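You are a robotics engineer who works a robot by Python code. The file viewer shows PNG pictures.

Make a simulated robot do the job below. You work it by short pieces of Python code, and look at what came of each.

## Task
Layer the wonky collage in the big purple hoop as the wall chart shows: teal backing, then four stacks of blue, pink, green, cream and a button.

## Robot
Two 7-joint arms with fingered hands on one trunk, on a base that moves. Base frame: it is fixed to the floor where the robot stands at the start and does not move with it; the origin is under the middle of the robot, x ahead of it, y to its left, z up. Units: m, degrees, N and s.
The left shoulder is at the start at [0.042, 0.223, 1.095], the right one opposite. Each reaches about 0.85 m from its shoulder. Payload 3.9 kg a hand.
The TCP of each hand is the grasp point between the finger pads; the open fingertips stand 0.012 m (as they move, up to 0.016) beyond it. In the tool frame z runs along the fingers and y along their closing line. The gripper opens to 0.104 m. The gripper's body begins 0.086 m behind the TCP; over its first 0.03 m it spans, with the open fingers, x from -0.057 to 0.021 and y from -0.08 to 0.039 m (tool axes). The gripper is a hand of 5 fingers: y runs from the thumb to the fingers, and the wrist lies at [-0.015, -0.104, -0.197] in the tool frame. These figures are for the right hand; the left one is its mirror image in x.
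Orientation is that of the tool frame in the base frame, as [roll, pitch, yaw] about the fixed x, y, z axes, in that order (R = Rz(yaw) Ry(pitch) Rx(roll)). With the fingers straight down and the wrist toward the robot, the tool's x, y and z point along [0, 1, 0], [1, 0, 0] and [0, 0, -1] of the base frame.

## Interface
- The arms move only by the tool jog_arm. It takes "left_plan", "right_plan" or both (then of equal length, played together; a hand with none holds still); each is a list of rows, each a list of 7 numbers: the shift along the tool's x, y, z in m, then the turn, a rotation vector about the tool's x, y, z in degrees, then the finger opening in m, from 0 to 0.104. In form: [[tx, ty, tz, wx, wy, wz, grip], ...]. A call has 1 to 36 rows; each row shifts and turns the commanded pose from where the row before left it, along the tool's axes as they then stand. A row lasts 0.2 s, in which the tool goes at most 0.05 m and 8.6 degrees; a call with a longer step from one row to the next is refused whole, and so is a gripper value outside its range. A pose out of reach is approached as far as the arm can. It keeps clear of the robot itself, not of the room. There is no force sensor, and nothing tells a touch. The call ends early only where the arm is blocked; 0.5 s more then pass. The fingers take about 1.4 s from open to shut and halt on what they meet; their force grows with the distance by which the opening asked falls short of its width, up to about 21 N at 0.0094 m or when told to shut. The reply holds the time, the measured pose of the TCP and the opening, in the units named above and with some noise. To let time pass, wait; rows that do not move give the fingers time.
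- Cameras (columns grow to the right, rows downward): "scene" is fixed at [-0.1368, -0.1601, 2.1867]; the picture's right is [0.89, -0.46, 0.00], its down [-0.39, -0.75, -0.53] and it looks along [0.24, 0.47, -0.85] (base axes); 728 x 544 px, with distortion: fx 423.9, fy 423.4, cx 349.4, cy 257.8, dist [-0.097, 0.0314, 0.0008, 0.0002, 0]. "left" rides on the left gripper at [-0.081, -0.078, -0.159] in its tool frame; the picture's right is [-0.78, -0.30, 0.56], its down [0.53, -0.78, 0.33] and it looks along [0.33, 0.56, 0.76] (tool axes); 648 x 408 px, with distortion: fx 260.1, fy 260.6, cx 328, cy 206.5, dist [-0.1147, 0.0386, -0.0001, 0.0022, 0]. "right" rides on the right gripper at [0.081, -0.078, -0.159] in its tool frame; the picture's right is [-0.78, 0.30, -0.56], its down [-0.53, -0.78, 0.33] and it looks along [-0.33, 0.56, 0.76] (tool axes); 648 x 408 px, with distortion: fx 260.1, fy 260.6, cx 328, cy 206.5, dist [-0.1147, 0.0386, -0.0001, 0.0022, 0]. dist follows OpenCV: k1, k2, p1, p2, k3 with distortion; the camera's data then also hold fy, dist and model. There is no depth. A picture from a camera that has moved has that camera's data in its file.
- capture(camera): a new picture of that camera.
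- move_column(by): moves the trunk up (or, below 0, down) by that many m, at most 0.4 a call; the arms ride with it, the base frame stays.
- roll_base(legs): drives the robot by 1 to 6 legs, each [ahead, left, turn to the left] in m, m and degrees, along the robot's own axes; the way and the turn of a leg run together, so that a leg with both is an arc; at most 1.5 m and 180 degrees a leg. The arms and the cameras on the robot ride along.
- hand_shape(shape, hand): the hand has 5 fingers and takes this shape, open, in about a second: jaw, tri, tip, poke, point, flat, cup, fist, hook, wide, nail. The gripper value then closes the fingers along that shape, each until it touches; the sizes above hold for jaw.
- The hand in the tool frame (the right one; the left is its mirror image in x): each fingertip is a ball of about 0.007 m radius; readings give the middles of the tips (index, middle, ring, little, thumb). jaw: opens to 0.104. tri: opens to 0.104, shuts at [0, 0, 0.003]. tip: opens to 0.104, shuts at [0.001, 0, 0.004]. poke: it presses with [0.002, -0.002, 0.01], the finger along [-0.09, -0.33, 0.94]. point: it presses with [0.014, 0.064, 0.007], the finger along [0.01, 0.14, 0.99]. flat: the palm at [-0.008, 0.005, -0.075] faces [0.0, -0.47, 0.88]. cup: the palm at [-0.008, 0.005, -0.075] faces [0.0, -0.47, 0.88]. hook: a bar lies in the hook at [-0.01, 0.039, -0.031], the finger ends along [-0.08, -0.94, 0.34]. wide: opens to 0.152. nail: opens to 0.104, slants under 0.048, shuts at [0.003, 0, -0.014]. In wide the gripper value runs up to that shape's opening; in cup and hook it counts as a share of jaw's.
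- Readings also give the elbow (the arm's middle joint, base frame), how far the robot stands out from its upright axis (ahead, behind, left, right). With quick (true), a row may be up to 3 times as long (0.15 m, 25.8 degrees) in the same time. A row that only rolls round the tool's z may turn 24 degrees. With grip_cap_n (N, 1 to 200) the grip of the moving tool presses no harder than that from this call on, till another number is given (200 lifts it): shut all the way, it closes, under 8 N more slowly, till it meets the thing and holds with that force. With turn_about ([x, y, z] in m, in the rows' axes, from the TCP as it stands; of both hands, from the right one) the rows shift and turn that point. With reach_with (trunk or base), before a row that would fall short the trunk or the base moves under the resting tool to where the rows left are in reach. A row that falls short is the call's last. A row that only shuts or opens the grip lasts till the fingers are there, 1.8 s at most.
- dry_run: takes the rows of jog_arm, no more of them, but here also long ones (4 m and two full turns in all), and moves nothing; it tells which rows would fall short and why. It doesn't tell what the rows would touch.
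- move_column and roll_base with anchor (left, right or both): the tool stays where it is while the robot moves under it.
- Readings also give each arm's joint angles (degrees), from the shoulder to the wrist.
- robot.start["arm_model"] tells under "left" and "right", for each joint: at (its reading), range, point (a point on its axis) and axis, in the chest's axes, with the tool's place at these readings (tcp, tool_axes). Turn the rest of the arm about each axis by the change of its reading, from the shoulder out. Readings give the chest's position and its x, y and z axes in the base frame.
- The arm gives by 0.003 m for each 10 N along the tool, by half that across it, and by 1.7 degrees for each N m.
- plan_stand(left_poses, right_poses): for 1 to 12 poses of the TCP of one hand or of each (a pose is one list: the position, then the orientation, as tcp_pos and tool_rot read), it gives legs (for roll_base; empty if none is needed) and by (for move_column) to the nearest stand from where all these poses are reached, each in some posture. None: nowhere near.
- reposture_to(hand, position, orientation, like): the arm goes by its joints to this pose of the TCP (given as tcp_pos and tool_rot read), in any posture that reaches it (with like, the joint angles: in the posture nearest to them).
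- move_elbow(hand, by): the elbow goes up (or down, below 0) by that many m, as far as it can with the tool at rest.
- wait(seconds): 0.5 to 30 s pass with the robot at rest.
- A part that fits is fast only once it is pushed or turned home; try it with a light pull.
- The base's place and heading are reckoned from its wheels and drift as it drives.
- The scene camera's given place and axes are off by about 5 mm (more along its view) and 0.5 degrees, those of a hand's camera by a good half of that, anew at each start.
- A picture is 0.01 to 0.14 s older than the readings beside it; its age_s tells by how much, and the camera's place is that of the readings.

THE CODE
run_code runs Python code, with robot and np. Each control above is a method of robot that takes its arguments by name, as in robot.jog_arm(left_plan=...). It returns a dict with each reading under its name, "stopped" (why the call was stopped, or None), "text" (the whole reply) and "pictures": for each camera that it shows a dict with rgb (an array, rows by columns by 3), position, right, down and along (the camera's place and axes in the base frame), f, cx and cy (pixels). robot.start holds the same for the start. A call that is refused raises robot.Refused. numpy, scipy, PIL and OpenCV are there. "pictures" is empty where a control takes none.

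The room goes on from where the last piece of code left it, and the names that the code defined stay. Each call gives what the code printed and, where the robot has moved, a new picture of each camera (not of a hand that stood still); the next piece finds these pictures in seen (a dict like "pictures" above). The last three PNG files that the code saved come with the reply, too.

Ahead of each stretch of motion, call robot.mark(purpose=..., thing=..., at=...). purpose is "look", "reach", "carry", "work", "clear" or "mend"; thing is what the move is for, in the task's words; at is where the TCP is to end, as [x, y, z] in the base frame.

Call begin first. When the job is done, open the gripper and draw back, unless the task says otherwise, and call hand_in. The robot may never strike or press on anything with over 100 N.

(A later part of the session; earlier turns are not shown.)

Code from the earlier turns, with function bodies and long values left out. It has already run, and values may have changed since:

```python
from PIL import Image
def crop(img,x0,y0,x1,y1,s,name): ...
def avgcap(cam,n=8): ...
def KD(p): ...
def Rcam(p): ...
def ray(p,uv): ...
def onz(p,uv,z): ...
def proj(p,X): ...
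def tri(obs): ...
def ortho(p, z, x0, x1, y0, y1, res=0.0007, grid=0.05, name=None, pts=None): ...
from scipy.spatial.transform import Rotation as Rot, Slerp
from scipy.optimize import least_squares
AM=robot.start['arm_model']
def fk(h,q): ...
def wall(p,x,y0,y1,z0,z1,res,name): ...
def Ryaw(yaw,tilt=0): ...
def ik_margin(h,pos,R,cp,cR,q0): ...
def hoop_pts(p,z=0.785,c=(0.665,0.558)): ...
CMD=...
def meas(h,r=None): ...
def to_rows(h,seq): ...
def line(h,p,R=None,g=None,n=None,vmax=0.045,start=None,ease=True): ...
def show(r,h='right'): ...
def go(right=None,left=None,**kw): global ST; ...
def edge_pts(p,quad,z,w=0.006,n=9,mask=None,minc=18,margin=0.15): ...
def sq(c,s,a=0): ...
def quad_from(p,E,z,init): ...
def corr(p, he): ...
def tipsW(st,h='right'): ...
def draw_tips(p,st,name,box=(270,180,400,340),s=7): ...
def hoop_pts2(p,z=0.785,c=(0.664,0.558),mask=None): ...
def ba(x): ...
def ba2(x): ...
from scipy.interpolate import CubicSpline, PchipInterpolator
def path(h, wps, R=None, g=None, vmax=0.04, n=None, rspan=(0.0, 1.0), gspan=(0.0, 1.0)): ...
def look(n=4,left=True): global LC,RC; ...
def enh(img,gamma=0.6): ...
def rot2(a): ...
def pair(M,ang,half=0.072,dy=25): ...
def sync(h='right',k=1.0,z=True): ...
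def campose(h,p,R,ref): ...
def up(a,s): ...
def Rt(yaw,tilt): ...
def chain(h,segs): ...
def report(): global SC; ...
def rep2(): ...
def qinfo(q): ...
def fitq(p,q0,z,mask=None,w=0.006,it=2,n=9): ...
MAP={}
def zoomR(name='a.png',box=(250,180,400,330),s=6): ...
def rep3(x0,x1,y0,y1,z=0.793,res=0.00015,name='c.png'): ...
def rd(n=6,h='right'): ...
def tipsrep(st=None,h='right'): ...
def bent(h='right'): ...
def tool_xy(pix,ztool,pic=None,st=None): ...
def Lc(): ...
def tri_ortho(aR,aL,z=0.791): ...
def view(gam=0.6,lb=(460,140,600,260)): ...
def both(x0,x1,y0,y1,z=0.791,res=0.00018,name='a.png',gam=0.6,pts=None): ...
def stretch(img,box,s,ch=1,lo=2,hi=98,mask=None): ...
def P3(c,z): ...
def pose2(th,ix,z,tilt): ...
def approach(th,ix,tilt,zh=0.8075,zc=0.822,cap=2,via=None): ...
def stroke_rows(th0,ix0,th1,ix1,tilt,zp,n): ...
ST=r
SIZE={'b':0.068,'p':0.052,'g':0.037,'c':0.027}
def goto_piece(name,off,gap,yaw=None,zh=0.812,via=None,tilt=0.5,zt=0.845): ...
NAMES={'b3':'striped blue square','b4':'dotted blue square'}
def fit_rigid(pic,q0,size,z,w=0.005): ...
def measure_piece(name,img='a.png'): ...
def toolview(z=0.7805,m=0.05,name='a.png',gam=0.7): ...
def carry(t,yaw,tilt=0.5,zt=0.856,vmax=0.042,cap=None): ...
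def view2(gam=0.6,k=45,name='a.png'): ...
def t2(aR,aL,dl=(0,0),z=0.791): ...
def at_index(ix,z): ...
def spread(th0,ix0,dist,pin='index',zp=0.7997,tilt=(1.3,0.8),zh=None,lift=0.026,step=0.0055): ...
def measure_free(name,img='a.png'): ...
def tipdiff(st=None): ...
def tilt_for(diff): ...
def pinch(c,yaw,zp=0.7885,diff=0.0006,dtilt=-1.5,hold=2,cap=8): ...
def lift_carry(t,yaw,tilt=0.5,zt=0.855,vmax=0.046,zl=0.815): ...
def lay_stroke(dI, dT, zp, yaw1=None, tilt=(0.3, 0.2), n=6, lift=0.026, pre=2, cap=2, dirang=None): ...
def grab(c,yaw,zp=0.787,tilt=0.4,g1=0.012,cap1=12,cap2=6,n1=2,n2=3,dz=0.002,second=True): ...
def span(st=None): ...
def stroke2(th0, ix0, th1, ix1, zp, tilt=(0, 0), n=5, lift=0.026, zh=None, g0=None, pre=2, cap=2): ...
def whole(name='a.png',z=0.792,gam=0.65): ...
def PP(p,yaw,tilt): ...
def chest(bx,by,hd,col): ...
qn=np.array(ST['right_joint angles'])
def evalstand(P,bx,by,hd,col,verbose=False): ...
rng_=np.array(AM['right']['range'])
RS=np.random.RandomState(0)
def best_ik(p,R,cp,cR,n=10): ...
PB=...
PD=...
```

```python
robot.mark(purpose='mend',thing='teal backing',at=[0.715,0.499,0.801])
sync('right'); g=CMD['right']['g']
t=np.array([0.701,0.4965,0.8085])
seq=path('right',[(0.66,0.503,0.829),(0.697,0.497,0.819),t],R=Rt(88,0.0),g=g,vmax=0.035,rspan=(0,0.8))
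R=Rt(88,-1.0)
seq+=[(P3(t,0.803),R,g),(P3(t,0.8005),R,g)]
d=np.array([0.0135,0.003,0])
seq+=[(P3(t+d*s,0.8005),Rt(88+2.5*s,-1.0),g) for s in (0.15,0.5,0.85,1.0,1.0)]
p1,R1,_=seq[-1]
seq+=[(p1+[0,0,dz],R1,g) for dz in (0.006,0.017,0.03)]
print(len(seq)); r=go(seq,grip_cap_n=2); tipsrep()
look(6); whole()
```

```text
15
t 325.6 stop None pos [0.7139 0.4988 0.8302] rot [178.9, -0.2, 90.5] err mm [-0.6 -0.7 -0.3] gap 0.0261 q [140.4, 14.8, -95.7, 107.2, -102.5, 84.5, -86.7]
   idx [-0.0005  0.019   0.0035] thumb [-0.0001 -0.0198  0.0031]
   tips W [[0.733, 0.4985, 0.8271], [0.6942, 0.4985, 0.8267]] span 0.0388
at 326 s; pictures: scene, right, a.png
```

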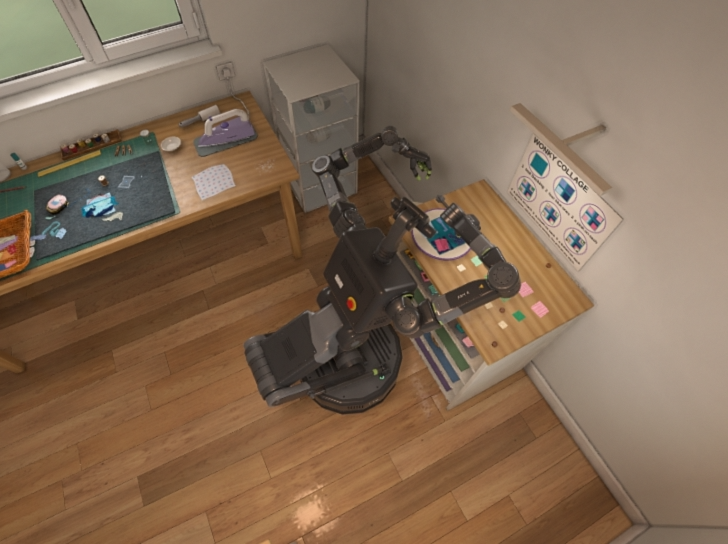

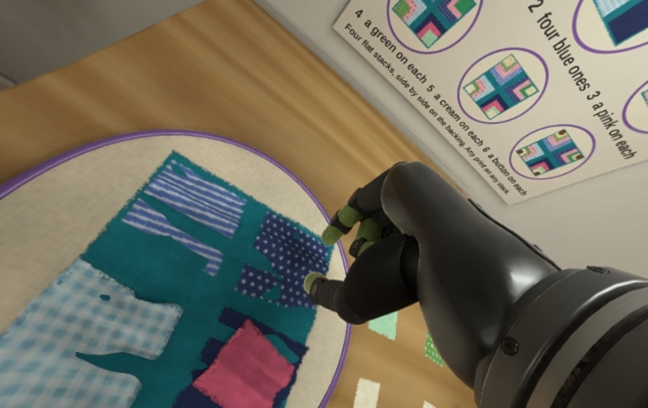

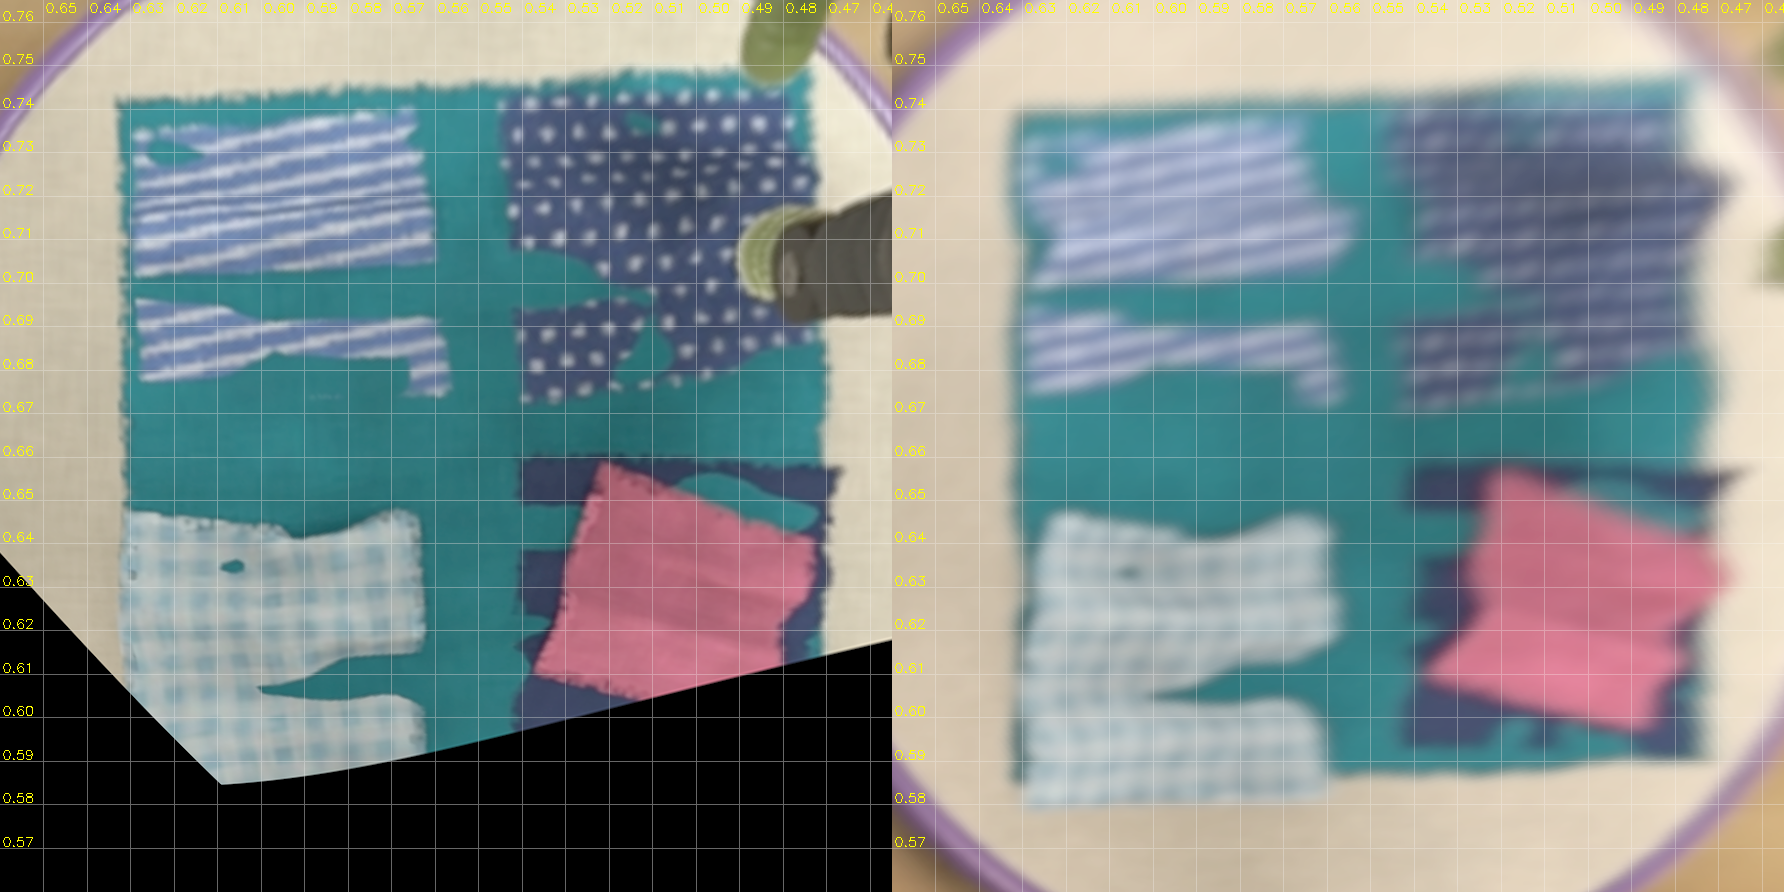

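```python
def Ftip(which,g):
    s=(g+0.0137)/2
    return np.array([0.0005,s,0.0042]) if which=='i' else np.array([0.0,-s,0.0032])
def tpose(which,pt,yaw,tilt,g):
    R=Rt(yaw,tilt); return (np.array(pt,float)-R@Ftip(which,g),R,g)
def dry(seq):
    d=robot.dry_run(right_plan=to_rows('right',seq)); ok='every row is in reach' in d['text']
    if not ok: print(d['text'])
    return ok
def hover_thumb(name,lead,gap=0.018,zh=0.803,zt=0.852,yaw=None,via=None):
    c,ang,_=qinfo(MAP[name]); yaw=ang if yaw is None else yaw; size=SIZE[name[0]]
    u=np.array([np.sin(np.radians(ang)),-np.cos(np.radians(ang))]); th=c+u*(size/2-lead)
    t,R,_=tpose('t',P3(th,zh),yaw,-5,gap); sync('right'); p0=CMD['right']['p']; d=t[:2]-p0[:2]; L=np.linalg.norm(d)
    wps=via or [np.r_[p0[:2]+d*min(0.3,0.06/L),zt],np.r_[t[:2]-d*min(0.3,0.06/L),zt-0.01]]
    seq=path('right',wps+[t],R=R,g=gap,vmax=0.048,rspan=(0,0.9)); n=len(seq); g0=CMD['right']['g']
    seq=[(a,b,(gap if (g0<=gap-0.003 or i>=n-3) else max(0.0,gap-0.008))) for i,(a,b,_) in enumerate(seq)]
    if not dry(seq): return None
    robot.mark(purpose='reach',thing=NAMES[name],at=[float(t[0]),float(t[1]),0.79])
    r=go(seq,grip_cap_n=8); tipsrep(); return r
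r=hover_thumb('p4',0.019)
if r:
    look(6,left=False)
    Image.fromarray(enh(ortho(RC,0.7805,0.70,0.87,-0.03,0.15,res=0.0002,grid=0.01,pts=np.r_[tipsW(ST)[[0,4]][:,:2],MAP['p4']]),0.7)).save('a.png')
```

```text
t 329.3 stop None pos [0.8042 0.0787 0.8062] rot [175.0, 0.0, 5.9] err mm [ 0.7 -0.7 -1.4] gap 0.0152 q [142.3, 42.5, -120.2, 85.8, -104.2, 104.3, -62.1]
   idx [0.0002 0.0156 0.0048] thumb [-0.0001 -0.0178  0.0031]
   tips W [[0.806, 0.0628, 0.8028], [0.8023, 0.0961, 0.8016]] span 0.0334
at 329 s; pictures: scene, right, a.png
```

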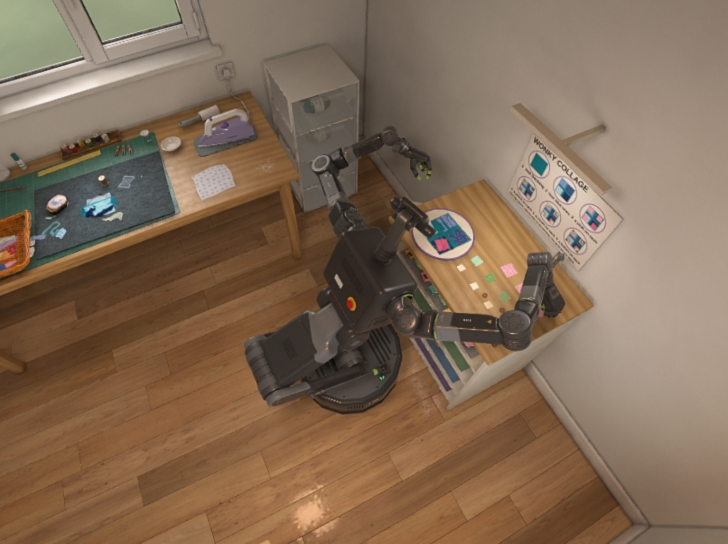

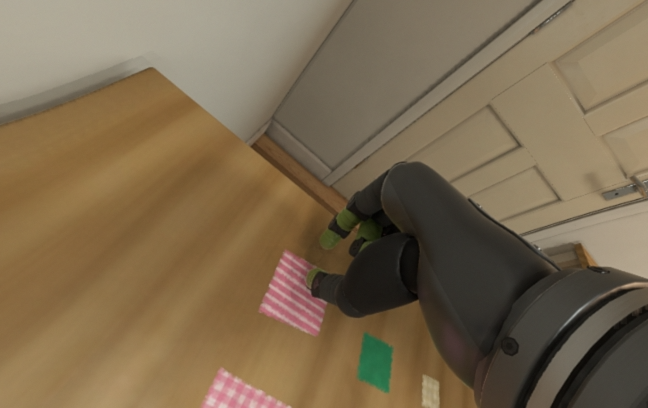

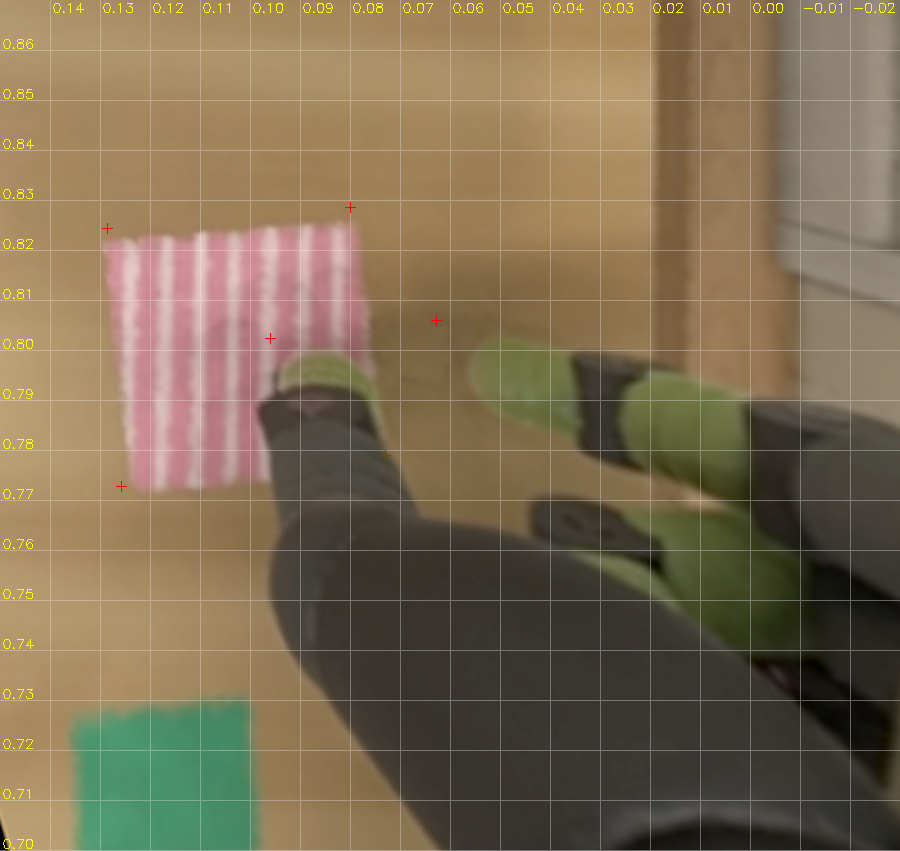

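```python
YE=0.019
def tipcmd(which='t'):
    return CMD['right']['p']+CMD['right']['R']@Ftip(which,CMD['right']['g'])
def slide_rows(th0,wps,yaw0,yaw1,g,zp=0.7865,tilt=-6,vmax=0.03):
    seq=[tpose('t',P3(th0,z),yaw0,tilt,g) for z in (0.794,0.788,zp)]
    P=np.array([th0]+list(wps),float); d=np.r_[0,np.cumsum(np.linalg.norm(np.diff(P,axis=0),axis=1))]
    sp=PchipInterpolator(d,P,axis=0); n=int(max(4,np.ceil(1.5*d[-1]/vmax)))
    for i in range(1,n+1):
        t=i/n; s=3*t*t-2*t**3; seq.append(tpose('t',P3(sp(s*d[-1]),zp),yaw0+(yaw1-yaw0)*s,tilt,g))
    return seq
sync('right'); g=CMD['right']['g']; print(tipcmd(), tipsW(ST)[4])
robot.mark(purpose='reach',thing=NAMES['p4'],at=[0.7997,0.008,0.79])
seq=slide_rows((0.7997,0.0935),[(0.7997,YE+0.003)],5.9,0,g)
if dry(seq):
    r=go(seq,grip_cap_n=2); tipsrep()
    look(4,left=False)
    Image.fromarray(enh(ortho(RC,0.7805,0.74,0.86,-0.04,0.08,res=0.00014,grid=0.01,pts=tipsW(ST)[[0,4]][:,:2]),0.7)).save('a.png')
```

```text
[0.80262946 0.09413107 0.80163076] [0.80230556 0.0960593  0.80156042]
t 331.1 stop None pos [0.8001 0.0089 0.7931] rot [174.2, 0.2, 0.1] err mm [0.4 2.3 1.8] gap 0.0185 q [141.1, 47.7, -122.4, 81.3, -108.1, 102.6, -65.2]
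   idx [0.0002 0.0156 0.0048] thumb [-0.0001 -0.0178  0.0031]
   tips W [[0.8003, -0.0071, 0.7899], [0.8, 0.0263, 0.7882]] span 0.0334
at 331 s; pictures: scene, right, a.png
```

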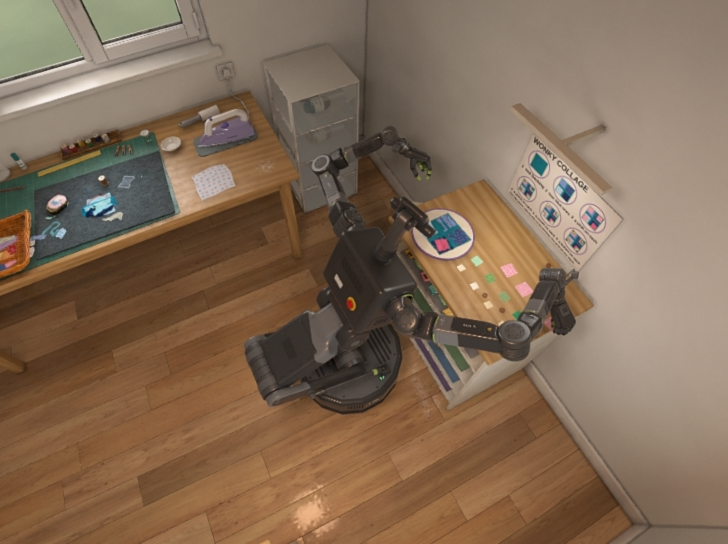

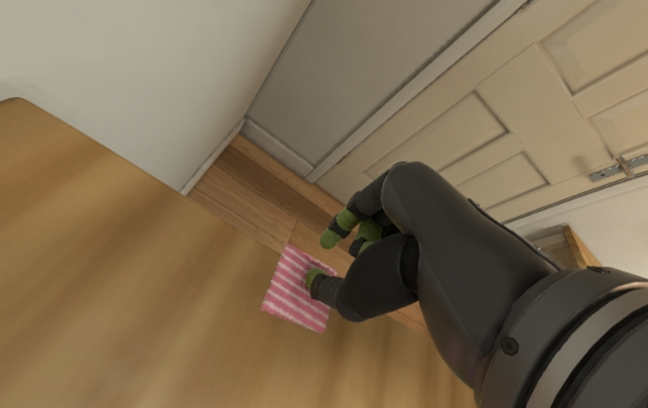

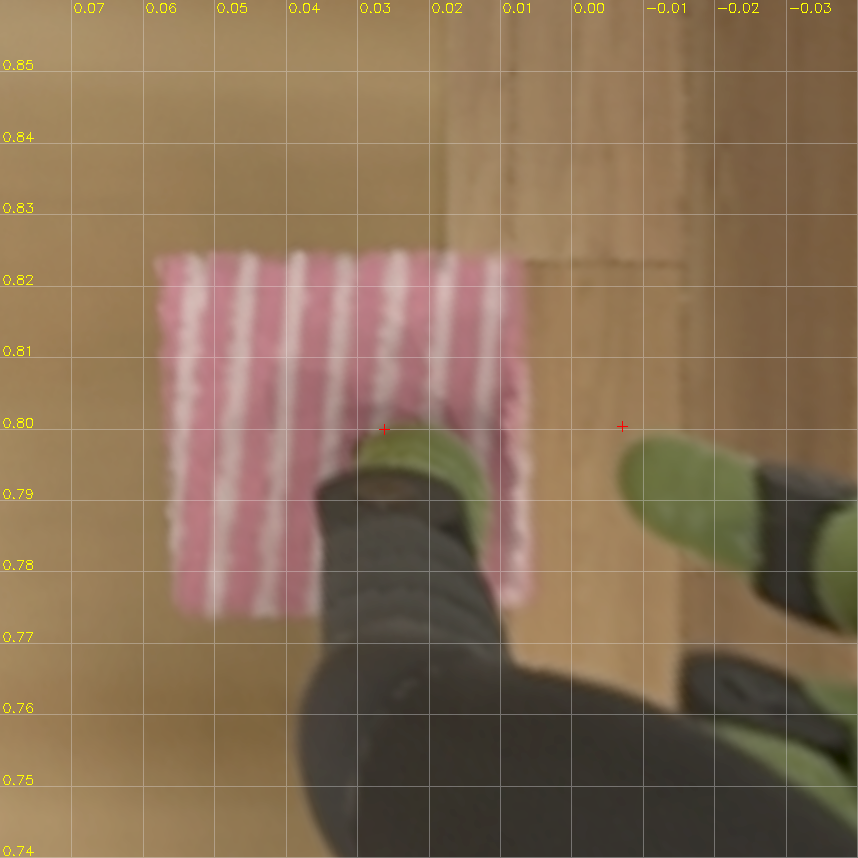

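```python
g=CMD['right']['g']; Ft=np.array(ST['right_fingertips'])[4]
def tp2(F,pt,yaw,tilt,g):
    R=Rt(yaw,tilt); return (np.array(pt,float)-R@F,R,g)
th0=CMD['right']['p']+CMD['right']['R']@Ft; print(th0)
th1=np.array([0.7997,0.0205,0.7865])
seq=[]
for i in range(1,8):
    s=i/7; seq.append(tp2(Ft,th0+(th1-th0)*s,0,-6+51*s,g))
if dry(seq):
    r=go(seq); tipsrep()
    look(4,left=False)
    Image.fromarray(enh(ortho(RC,0.7805,0.75,0.85,-0.03,0.07,res=0.00012,grid=0.01,pts=tipsW(ST)[[0,4]][:,:2]),0.7)).save('a.png')
```

```text
[0.7996     0.02394977 0.78639562]
t 333.2 stop None pos [0.7999 0.0048 0.7776] rot [-134.6, -0.2, -0.1] err mm [ 0.1 -0.9  1.5] gap 0.0164 q [130.2, 57.1, -105.5, 54.0, -73.5, 95.4, -93.1]
   idx [0.0002 0.0156 0.0048] thumb [ 0.     -0.0182  0.0033]
   tips W [[0.8001, -0.0027, 0.7631], [0.7999, 0.0199, 0.7882]] span 0.0338
at 333 s; pictures: scene, right, a.png
```

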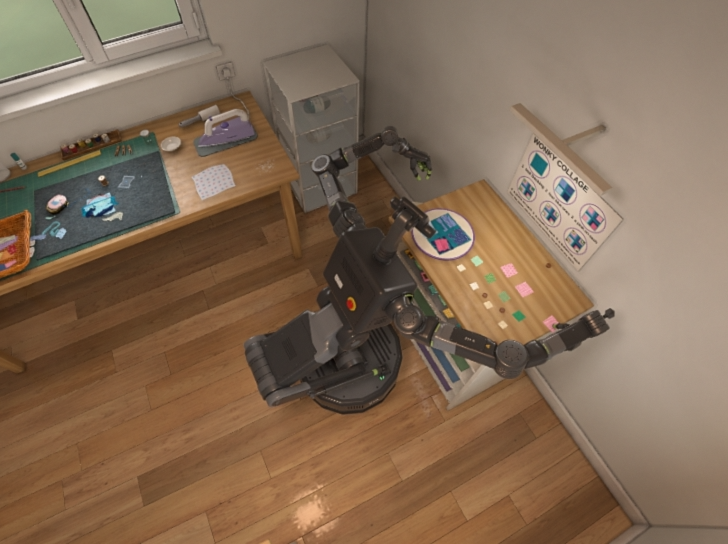

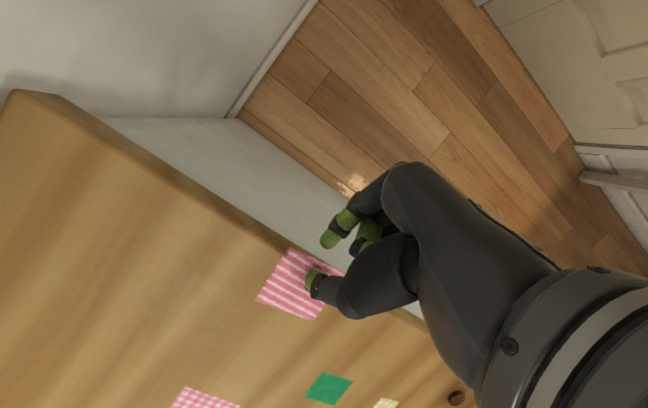

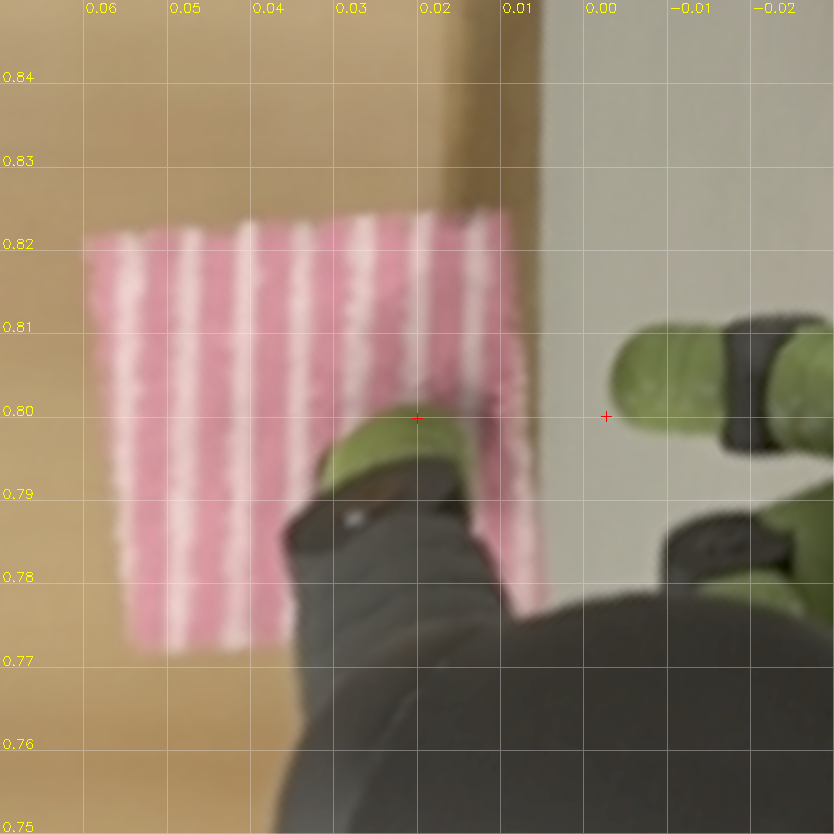

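```python
Ft=np.array(ST['right_fingertips'])[4]; Fc=np.array([0,-0.0072,0.003]); g=CMD['right']['g']
th0=CMD['right']['p']+CMD['right']['R']@Ft; th1=np.array([0.7997,0.0165,0.7875])
seq=[]
for i in range(1,6):
    s=i/5; seq.append(tp2(Ft+(Fc-Ft)*s,th0+(th1-th0)*min(1,s*1.3),0,45,g*(1-s)))
seq+=[tp2(Fc,th1+[0,-0.0005,0.001],0,45,0.0),tp2(Fc,th1+[0,-0.001,0.003],0,45,0.0)]
r=go(seq,grip_cap_n=4); tipsrep()
look(3,left=False)
Image.fromarray(up(enh(RC['rgb'],0.6)[190:340,235:385],6)).save('a.png')
```

```text
t 335.9 stop None pos [0.8004 0.0087 0.7883] rot [-134.8, -0.2, -0.2] err mm [0.7 0.4 0.8] gap 0.0 q [131.3, 56.8, -105.2, 54.3, -73.9, 96.6, -92.3]
   idx [0.0016 0.0028 0.0043] thumb [ 0.     -0.0088  0.004 ]
   tips W [[0.802, 0.0098, 0.7833], [0.8004, 0.0177, 0.7917]] span 0.0117
at 336 s; pictures: scene, right, a.png
```

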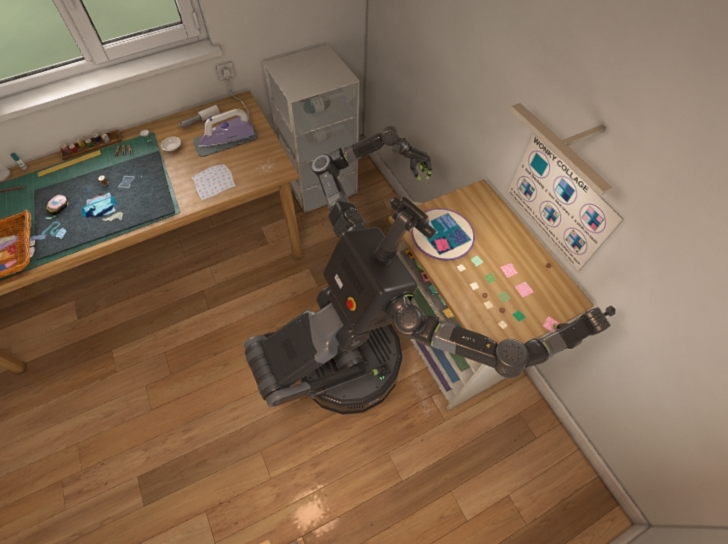

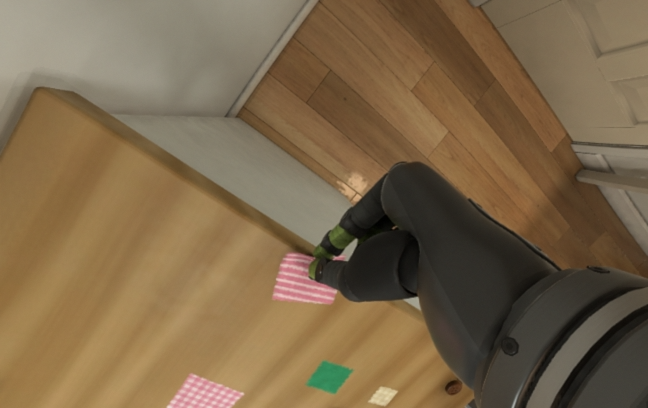

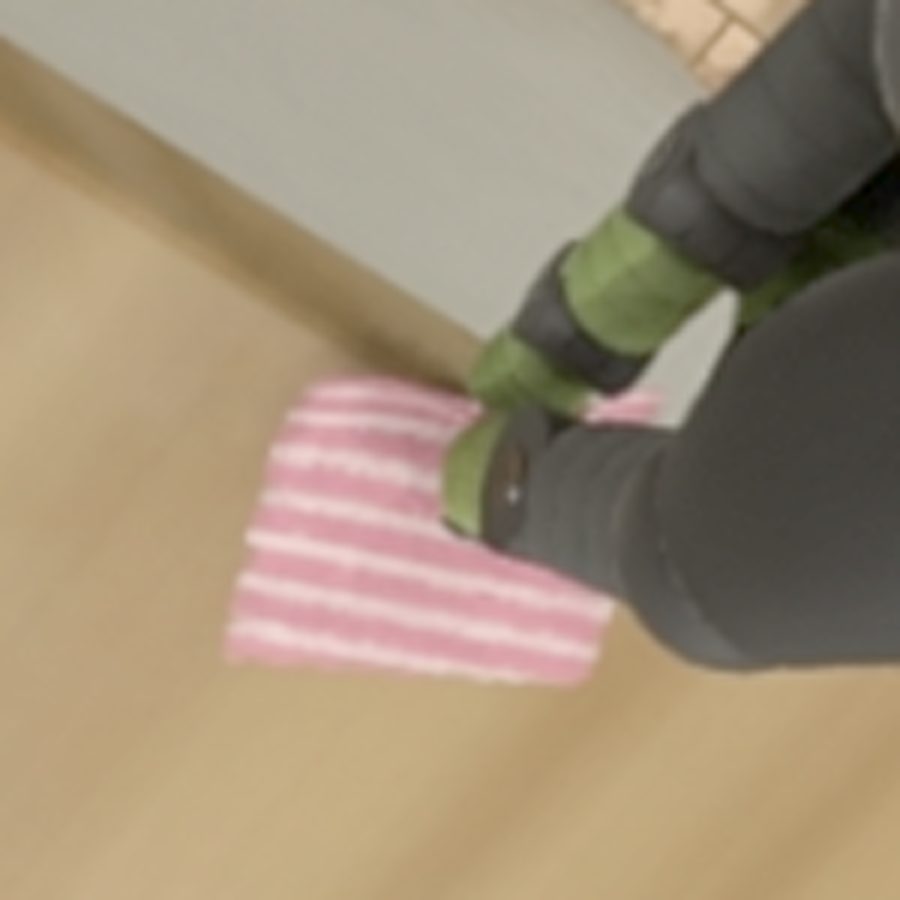

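```python
Image.fromarray(enh(ortho(RC,0.7805,0.75,0.85,-0.03,0.07,res=0.00012,grid=0.01,pts=tipsW(ST)[[0,4]][:,:2]),0.7)).save('b.png')
robot.mark(purpose='carry',thing=NAMES['p4'],at=[0.70,0.505,0.81])
sync('right'); p=CMD['right']['p'].copy(); R=CMD['right']['R']
seq=[(p+[0,0.001,0.006],R,0.0),(p+[0,0.005,0.018],R,0.0),(p+[0,0.013,0.034],R,0.0),(p+[0,0.022,0.048],R,0.0)]
r=go(seq); tipsrep()
look(3,left=False)
Image.fromarray(up(enh(RC['rgb'],0.6)[190:340,235:385],6)).save('a.png')
```

```text
t 337.4 stop None pos [0.7995 0.0321 0.8364] rot [-134.9, -0.1, -0.1] err mm [-0.9  1.4  0.1] gap 0.0 q [139.1, 54.4, -108.3, 55.3, -71.3, 101.0, -88.8]
   idx [0.0016 0.0028 0.0043] thumb [ 0.     -0.0088  0.004 ]
   tips W [[0.8011, 0.0332, 0.8314], [0.7995, 0.0411, 0.8398]] span 0.0117
at 338 s; pictures: scene, right, b.png, a.png
```

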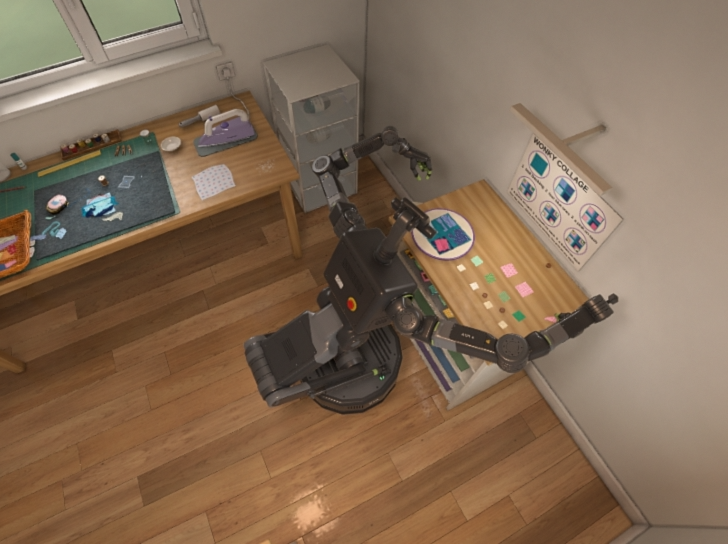

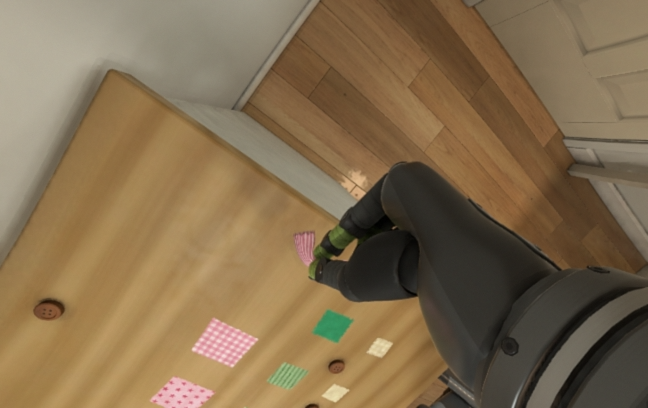

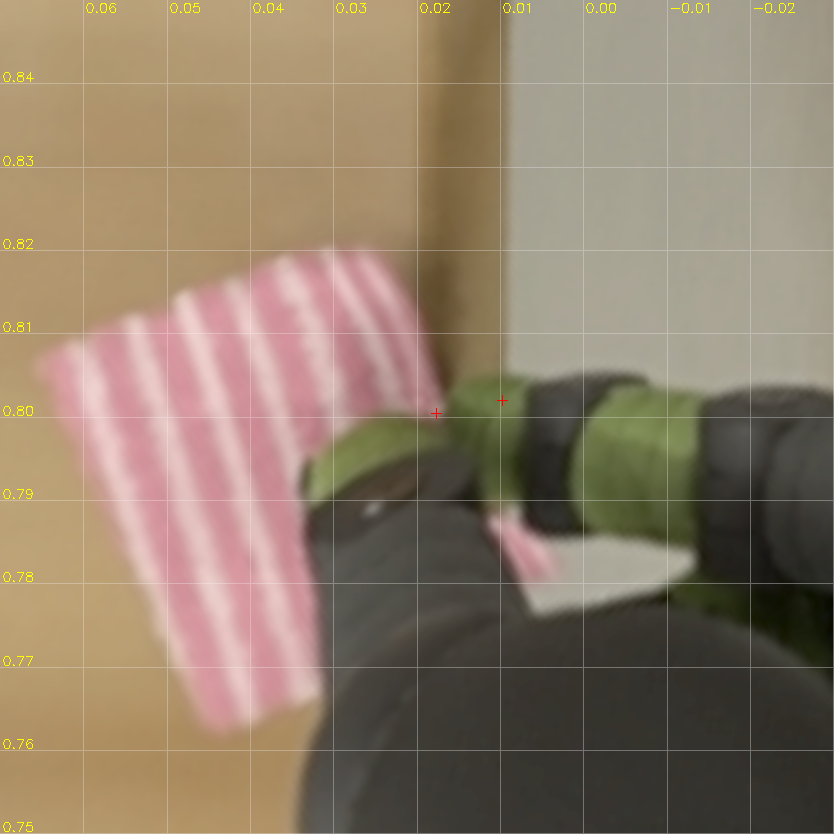

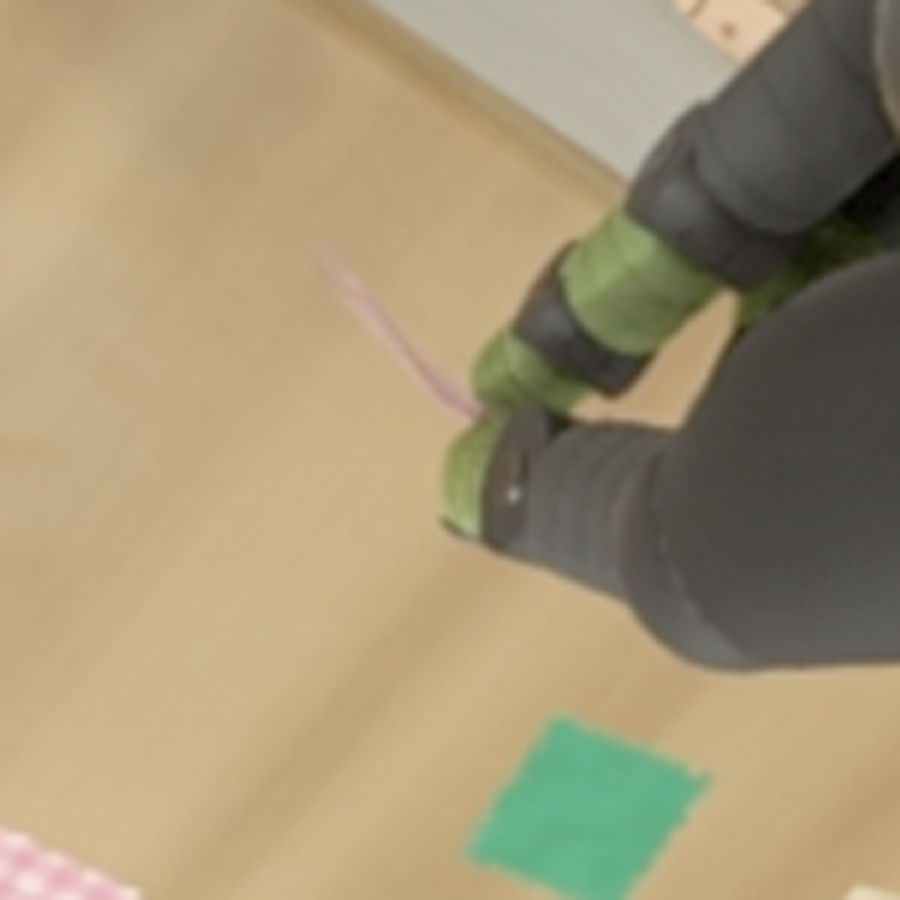

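```python
sync('right'); p0=CMD['right']['p'].copy(); t=np.array([0.693,0.504,0.862])
seq=path('right',[p0+[-0.004,0.05,0.024],(0.745,0.28,0.872),t+[0.004,-0.05,0.005],t],R=Rt(80,35),g=0.0,vmax=0.044,rspan=(0.05,0.85))
print(len(seq))
if dry(seq):
    r=go(seq); tipsrep()
    look(1); view2(name='a.png',k=60)
    look(1); view2(name='b.png',k=60)
```

```text
17
t 344.7 stop None pos [0.6938 0.5032 0.8631] rot [-144.8, 0.1, 79.8] err mm [ 0.8 -0.8  1.1] gap 0.0 q [139.9, 9.5, -95.2, 78.1, -65.6, 94.5, -101.3]
   idx [0.002  0.0042 0.0035] thumb [-0.003  -0.0074  0.0047]
   tips W [[0.6955, 0.5049, 0.8578], [0.6847, 0.5018, 0.8635]] span 0.0127
at 346 s; pictures: scene, right, a.png, b.png
```

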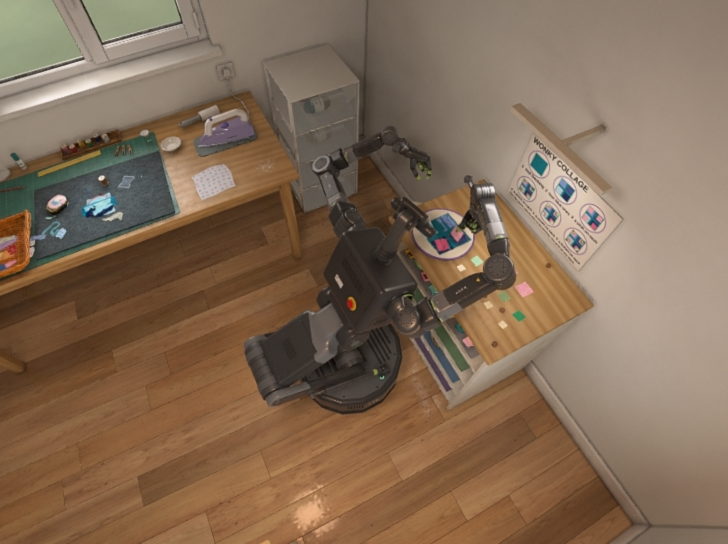

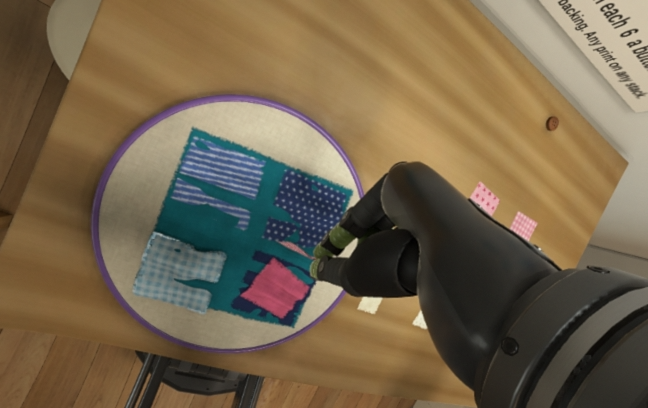

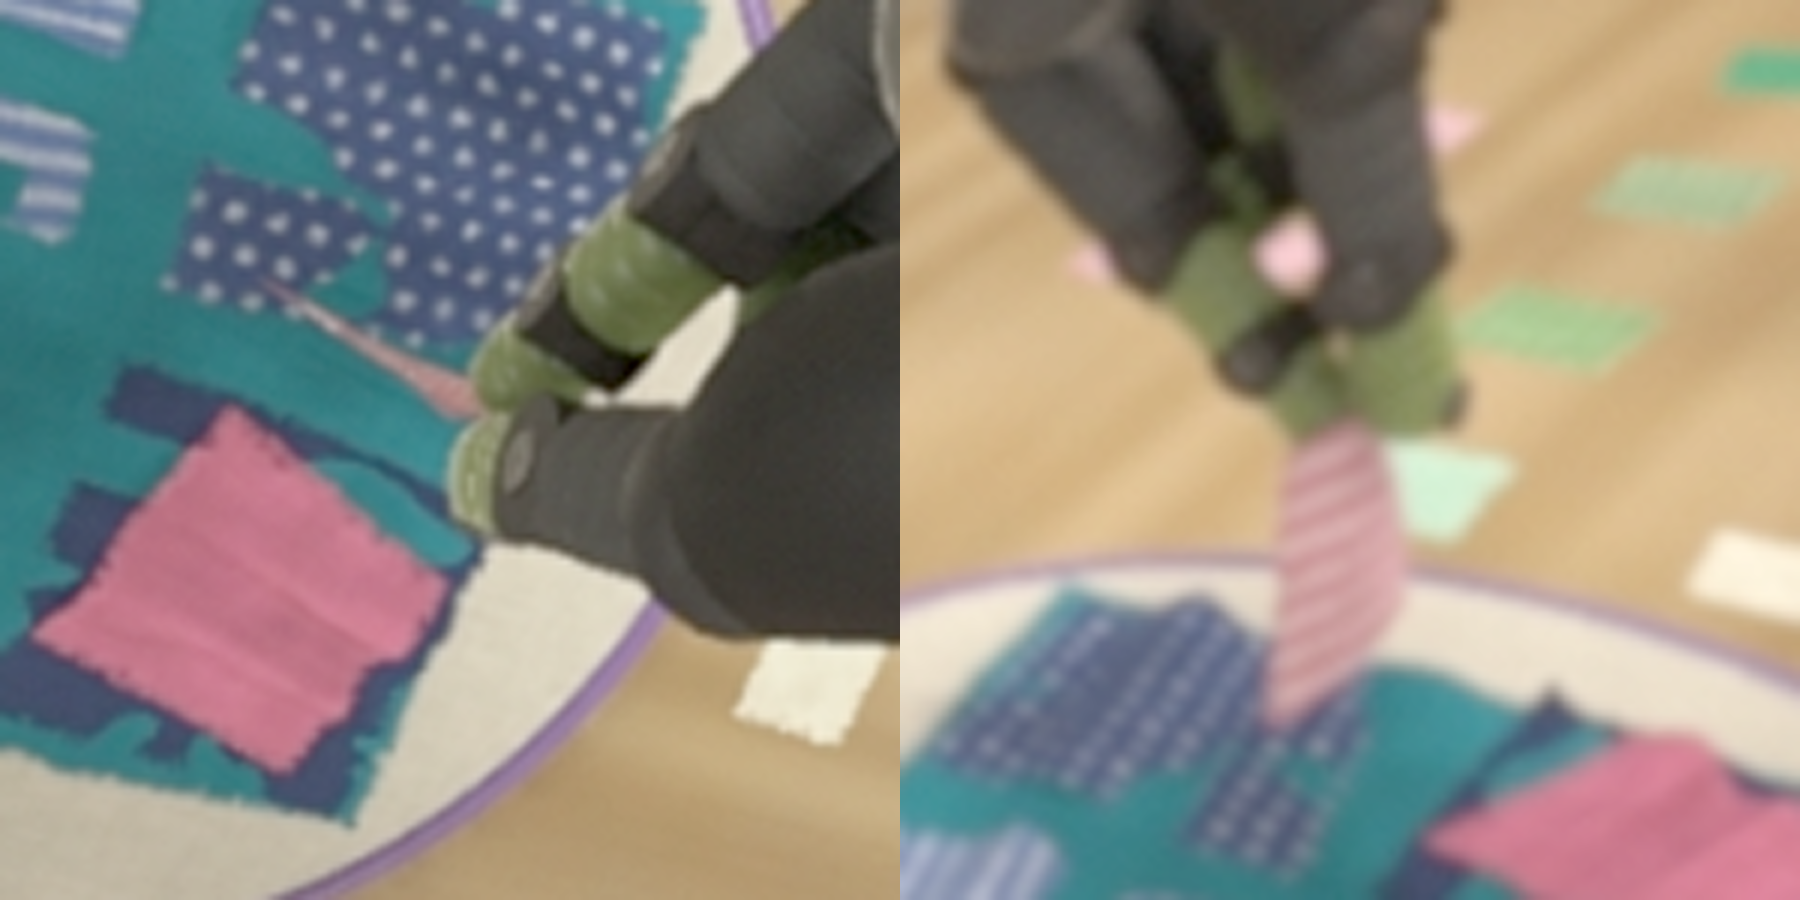

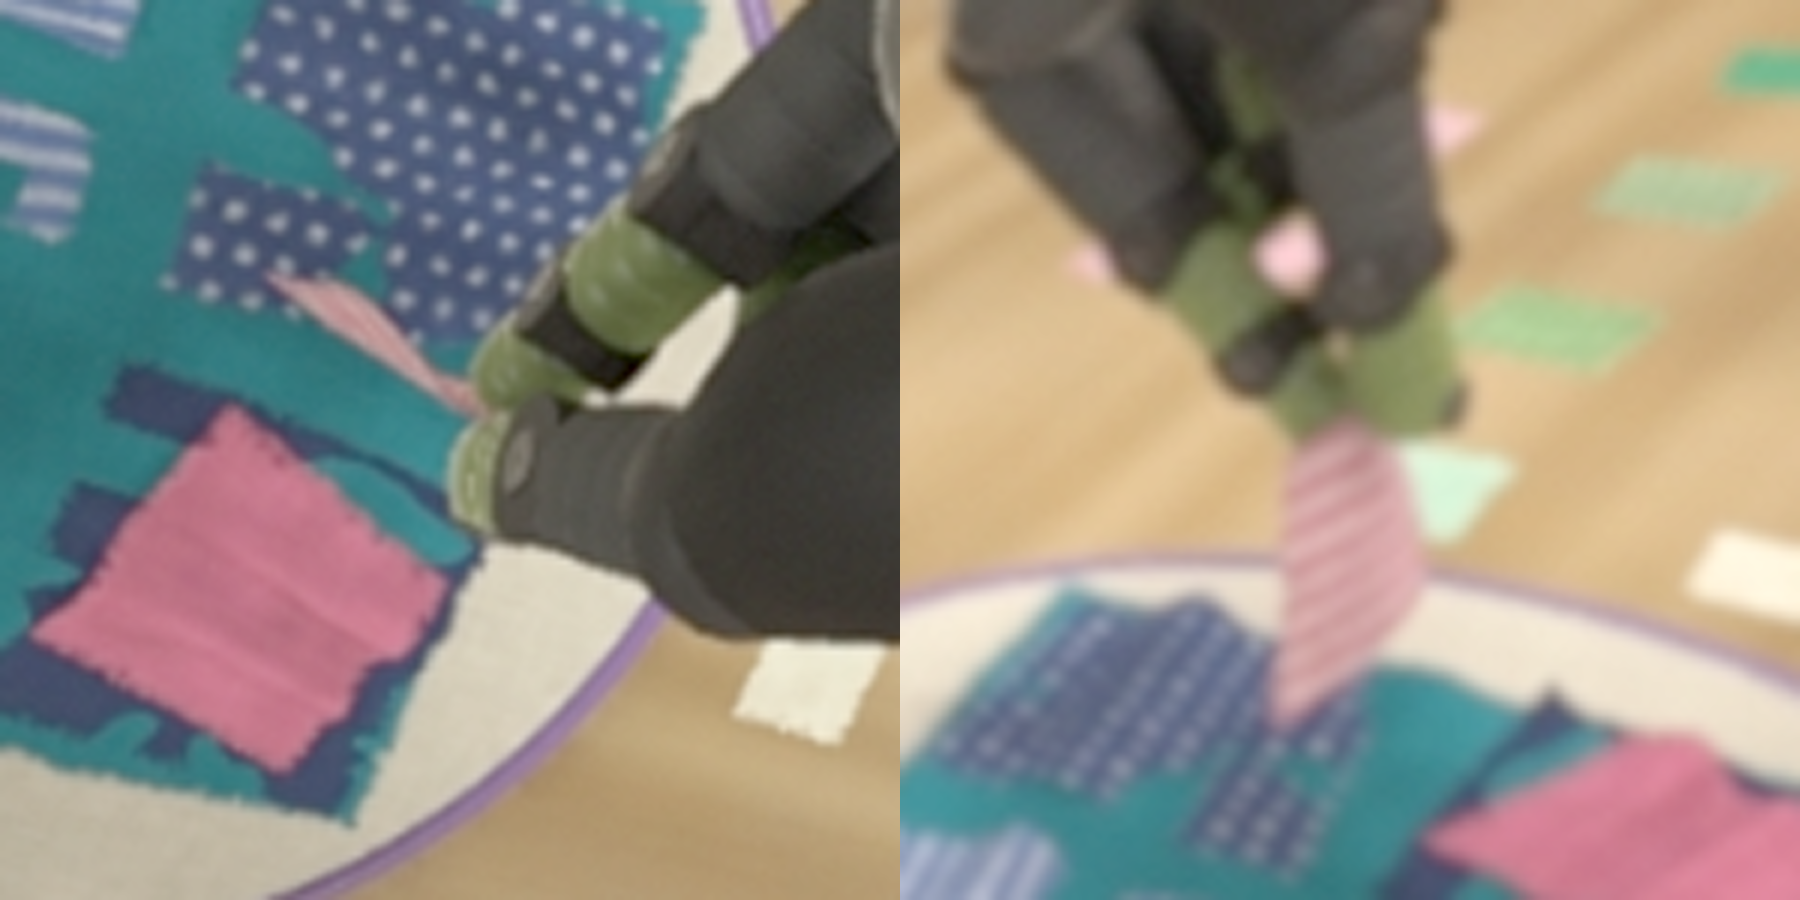

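```python
def Lpx(u,v,k=60):
    p,R=meas('right',ST); uv=proj(LC,(p-[0,0,0.015])[None])[0].astype(int); x0=max(0,uv[0]-k); y0=max(0,uv[1]-k); s=900/(2*k)
    return np.array([x0+(u-900+0.5)/s-0.5,y0+(v+0.5)/s-0.5])
def Rpx(u,v): return np.array([235+(u+0.5)/6-0.5,190+(v+0.5)/6-0.5])
print('TL',tri([(RC,Rpx(262,280)),(Lc(),Lpx(1285,470))]))
print('BL',tri([(RC,Rpx(335,282)),(Lc(),Lpx(1277,730))]))
# rigid fit: square hanging from the pinch, seen by the left camera
def fit_hang(obs,size,x0,pin):
    def corners(x):
        Rr=Rot.from_euler('ZYX',x[3:6],degrees=True).as_matrix()
        loc=np.array([[0,1,0],[0,1,-2],[0,-1,-2],[0,-1,0]])*size/2
        return x[:3]+loc@Rr.T
    def f(x):
        C=corners(x); e=[proj(cam,C[i])[0]-uv for cam,i,uv in obs]
        return np.r_[np.concatenate(e),(x[:3]-pin)*300]
    s=least_squares(f,x0); return s.x,corners(s.x),s.fun
pin=tipsW(ST)[[0,4]].mean(0)
obs=[(RC,0,Rpx(262,280)),(Lc(),0,Lpx(1285,470)),(RC,1,Rpx(335,282)),(Lc(),1,Lpx(1277,730)),(Lc(),2,Lpx(1415,600))]
x,Cn,e=fit_hang(obs,0.051,np.r_[pin,0,0,0],pin); print(pin,np.round(x,4),np.round(Cn,4),np.round(e,1))
```

```text
TL (array([0.69169083, 0.53965742, 0.86233897]), [array([0.6, 5.5]), array([-3.5,  0.8])])
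BL (array([0.68608608, 0.51861682, 0.80296708]), [array([-0.2, -1.3]), array([ 1. , -0.2])])
[0.69009792 0.50335378 0.86067287] [  0.6901   0.5107   0.8601  -5.1576   5.5743 -13.7337] [[0.6918 0.5354 0.854 ]
 [0.6859 0.5238 0.8047]
 [0.6826 0.4743 0.8168]
 [0.6885 0.486  0.8661]] [ 4.8  3.8 -3.2  5.4 -5.1 -2.5 -0.3  0.7  1.3 -6.1  0.   2.2 -0.2]
at 346 s; pictures: none, as the robot has not moved
```

```python
sync('right'); R=Rt(80,33)
W=[(0.697,0.503,0.856),(0.705,0.503,0.848),(0.716,0.503,0.838),(0.727,0.503,0.827),(0.735,0.503,0.818),(0.7405,0.503,0.812),(0.742,0.503,0.8095)]
r=go([(np.array(w),R,0.0) for w in W]); tipsrep()
look(4); both(0.665,0.775,0.45,0.56,z=0.795,res=0.00013,name='a.png',gam=0.8); view2(name='b.png')
```

```text
t 350.6 stop None pos [0.7418 0.5028 0.8088] rot [-147.1, 0.1, 80.0] err mm [-0.2 -0.2 -0.7] gap 0.0 q [133.9, 7.4, -98.6, 72.2, -72.2, 89.9, -106.5]
   idx [0.002  0.0042 0.0035] thumb [-0.003  -0.0074  0.0047]
   tips W [[0.7437, 0.5045, 0.8036], [0.7326, 0.5014, 0.8089]] span 0.0127
at 351 s; pictures: scene, right, a.png, b.png
```

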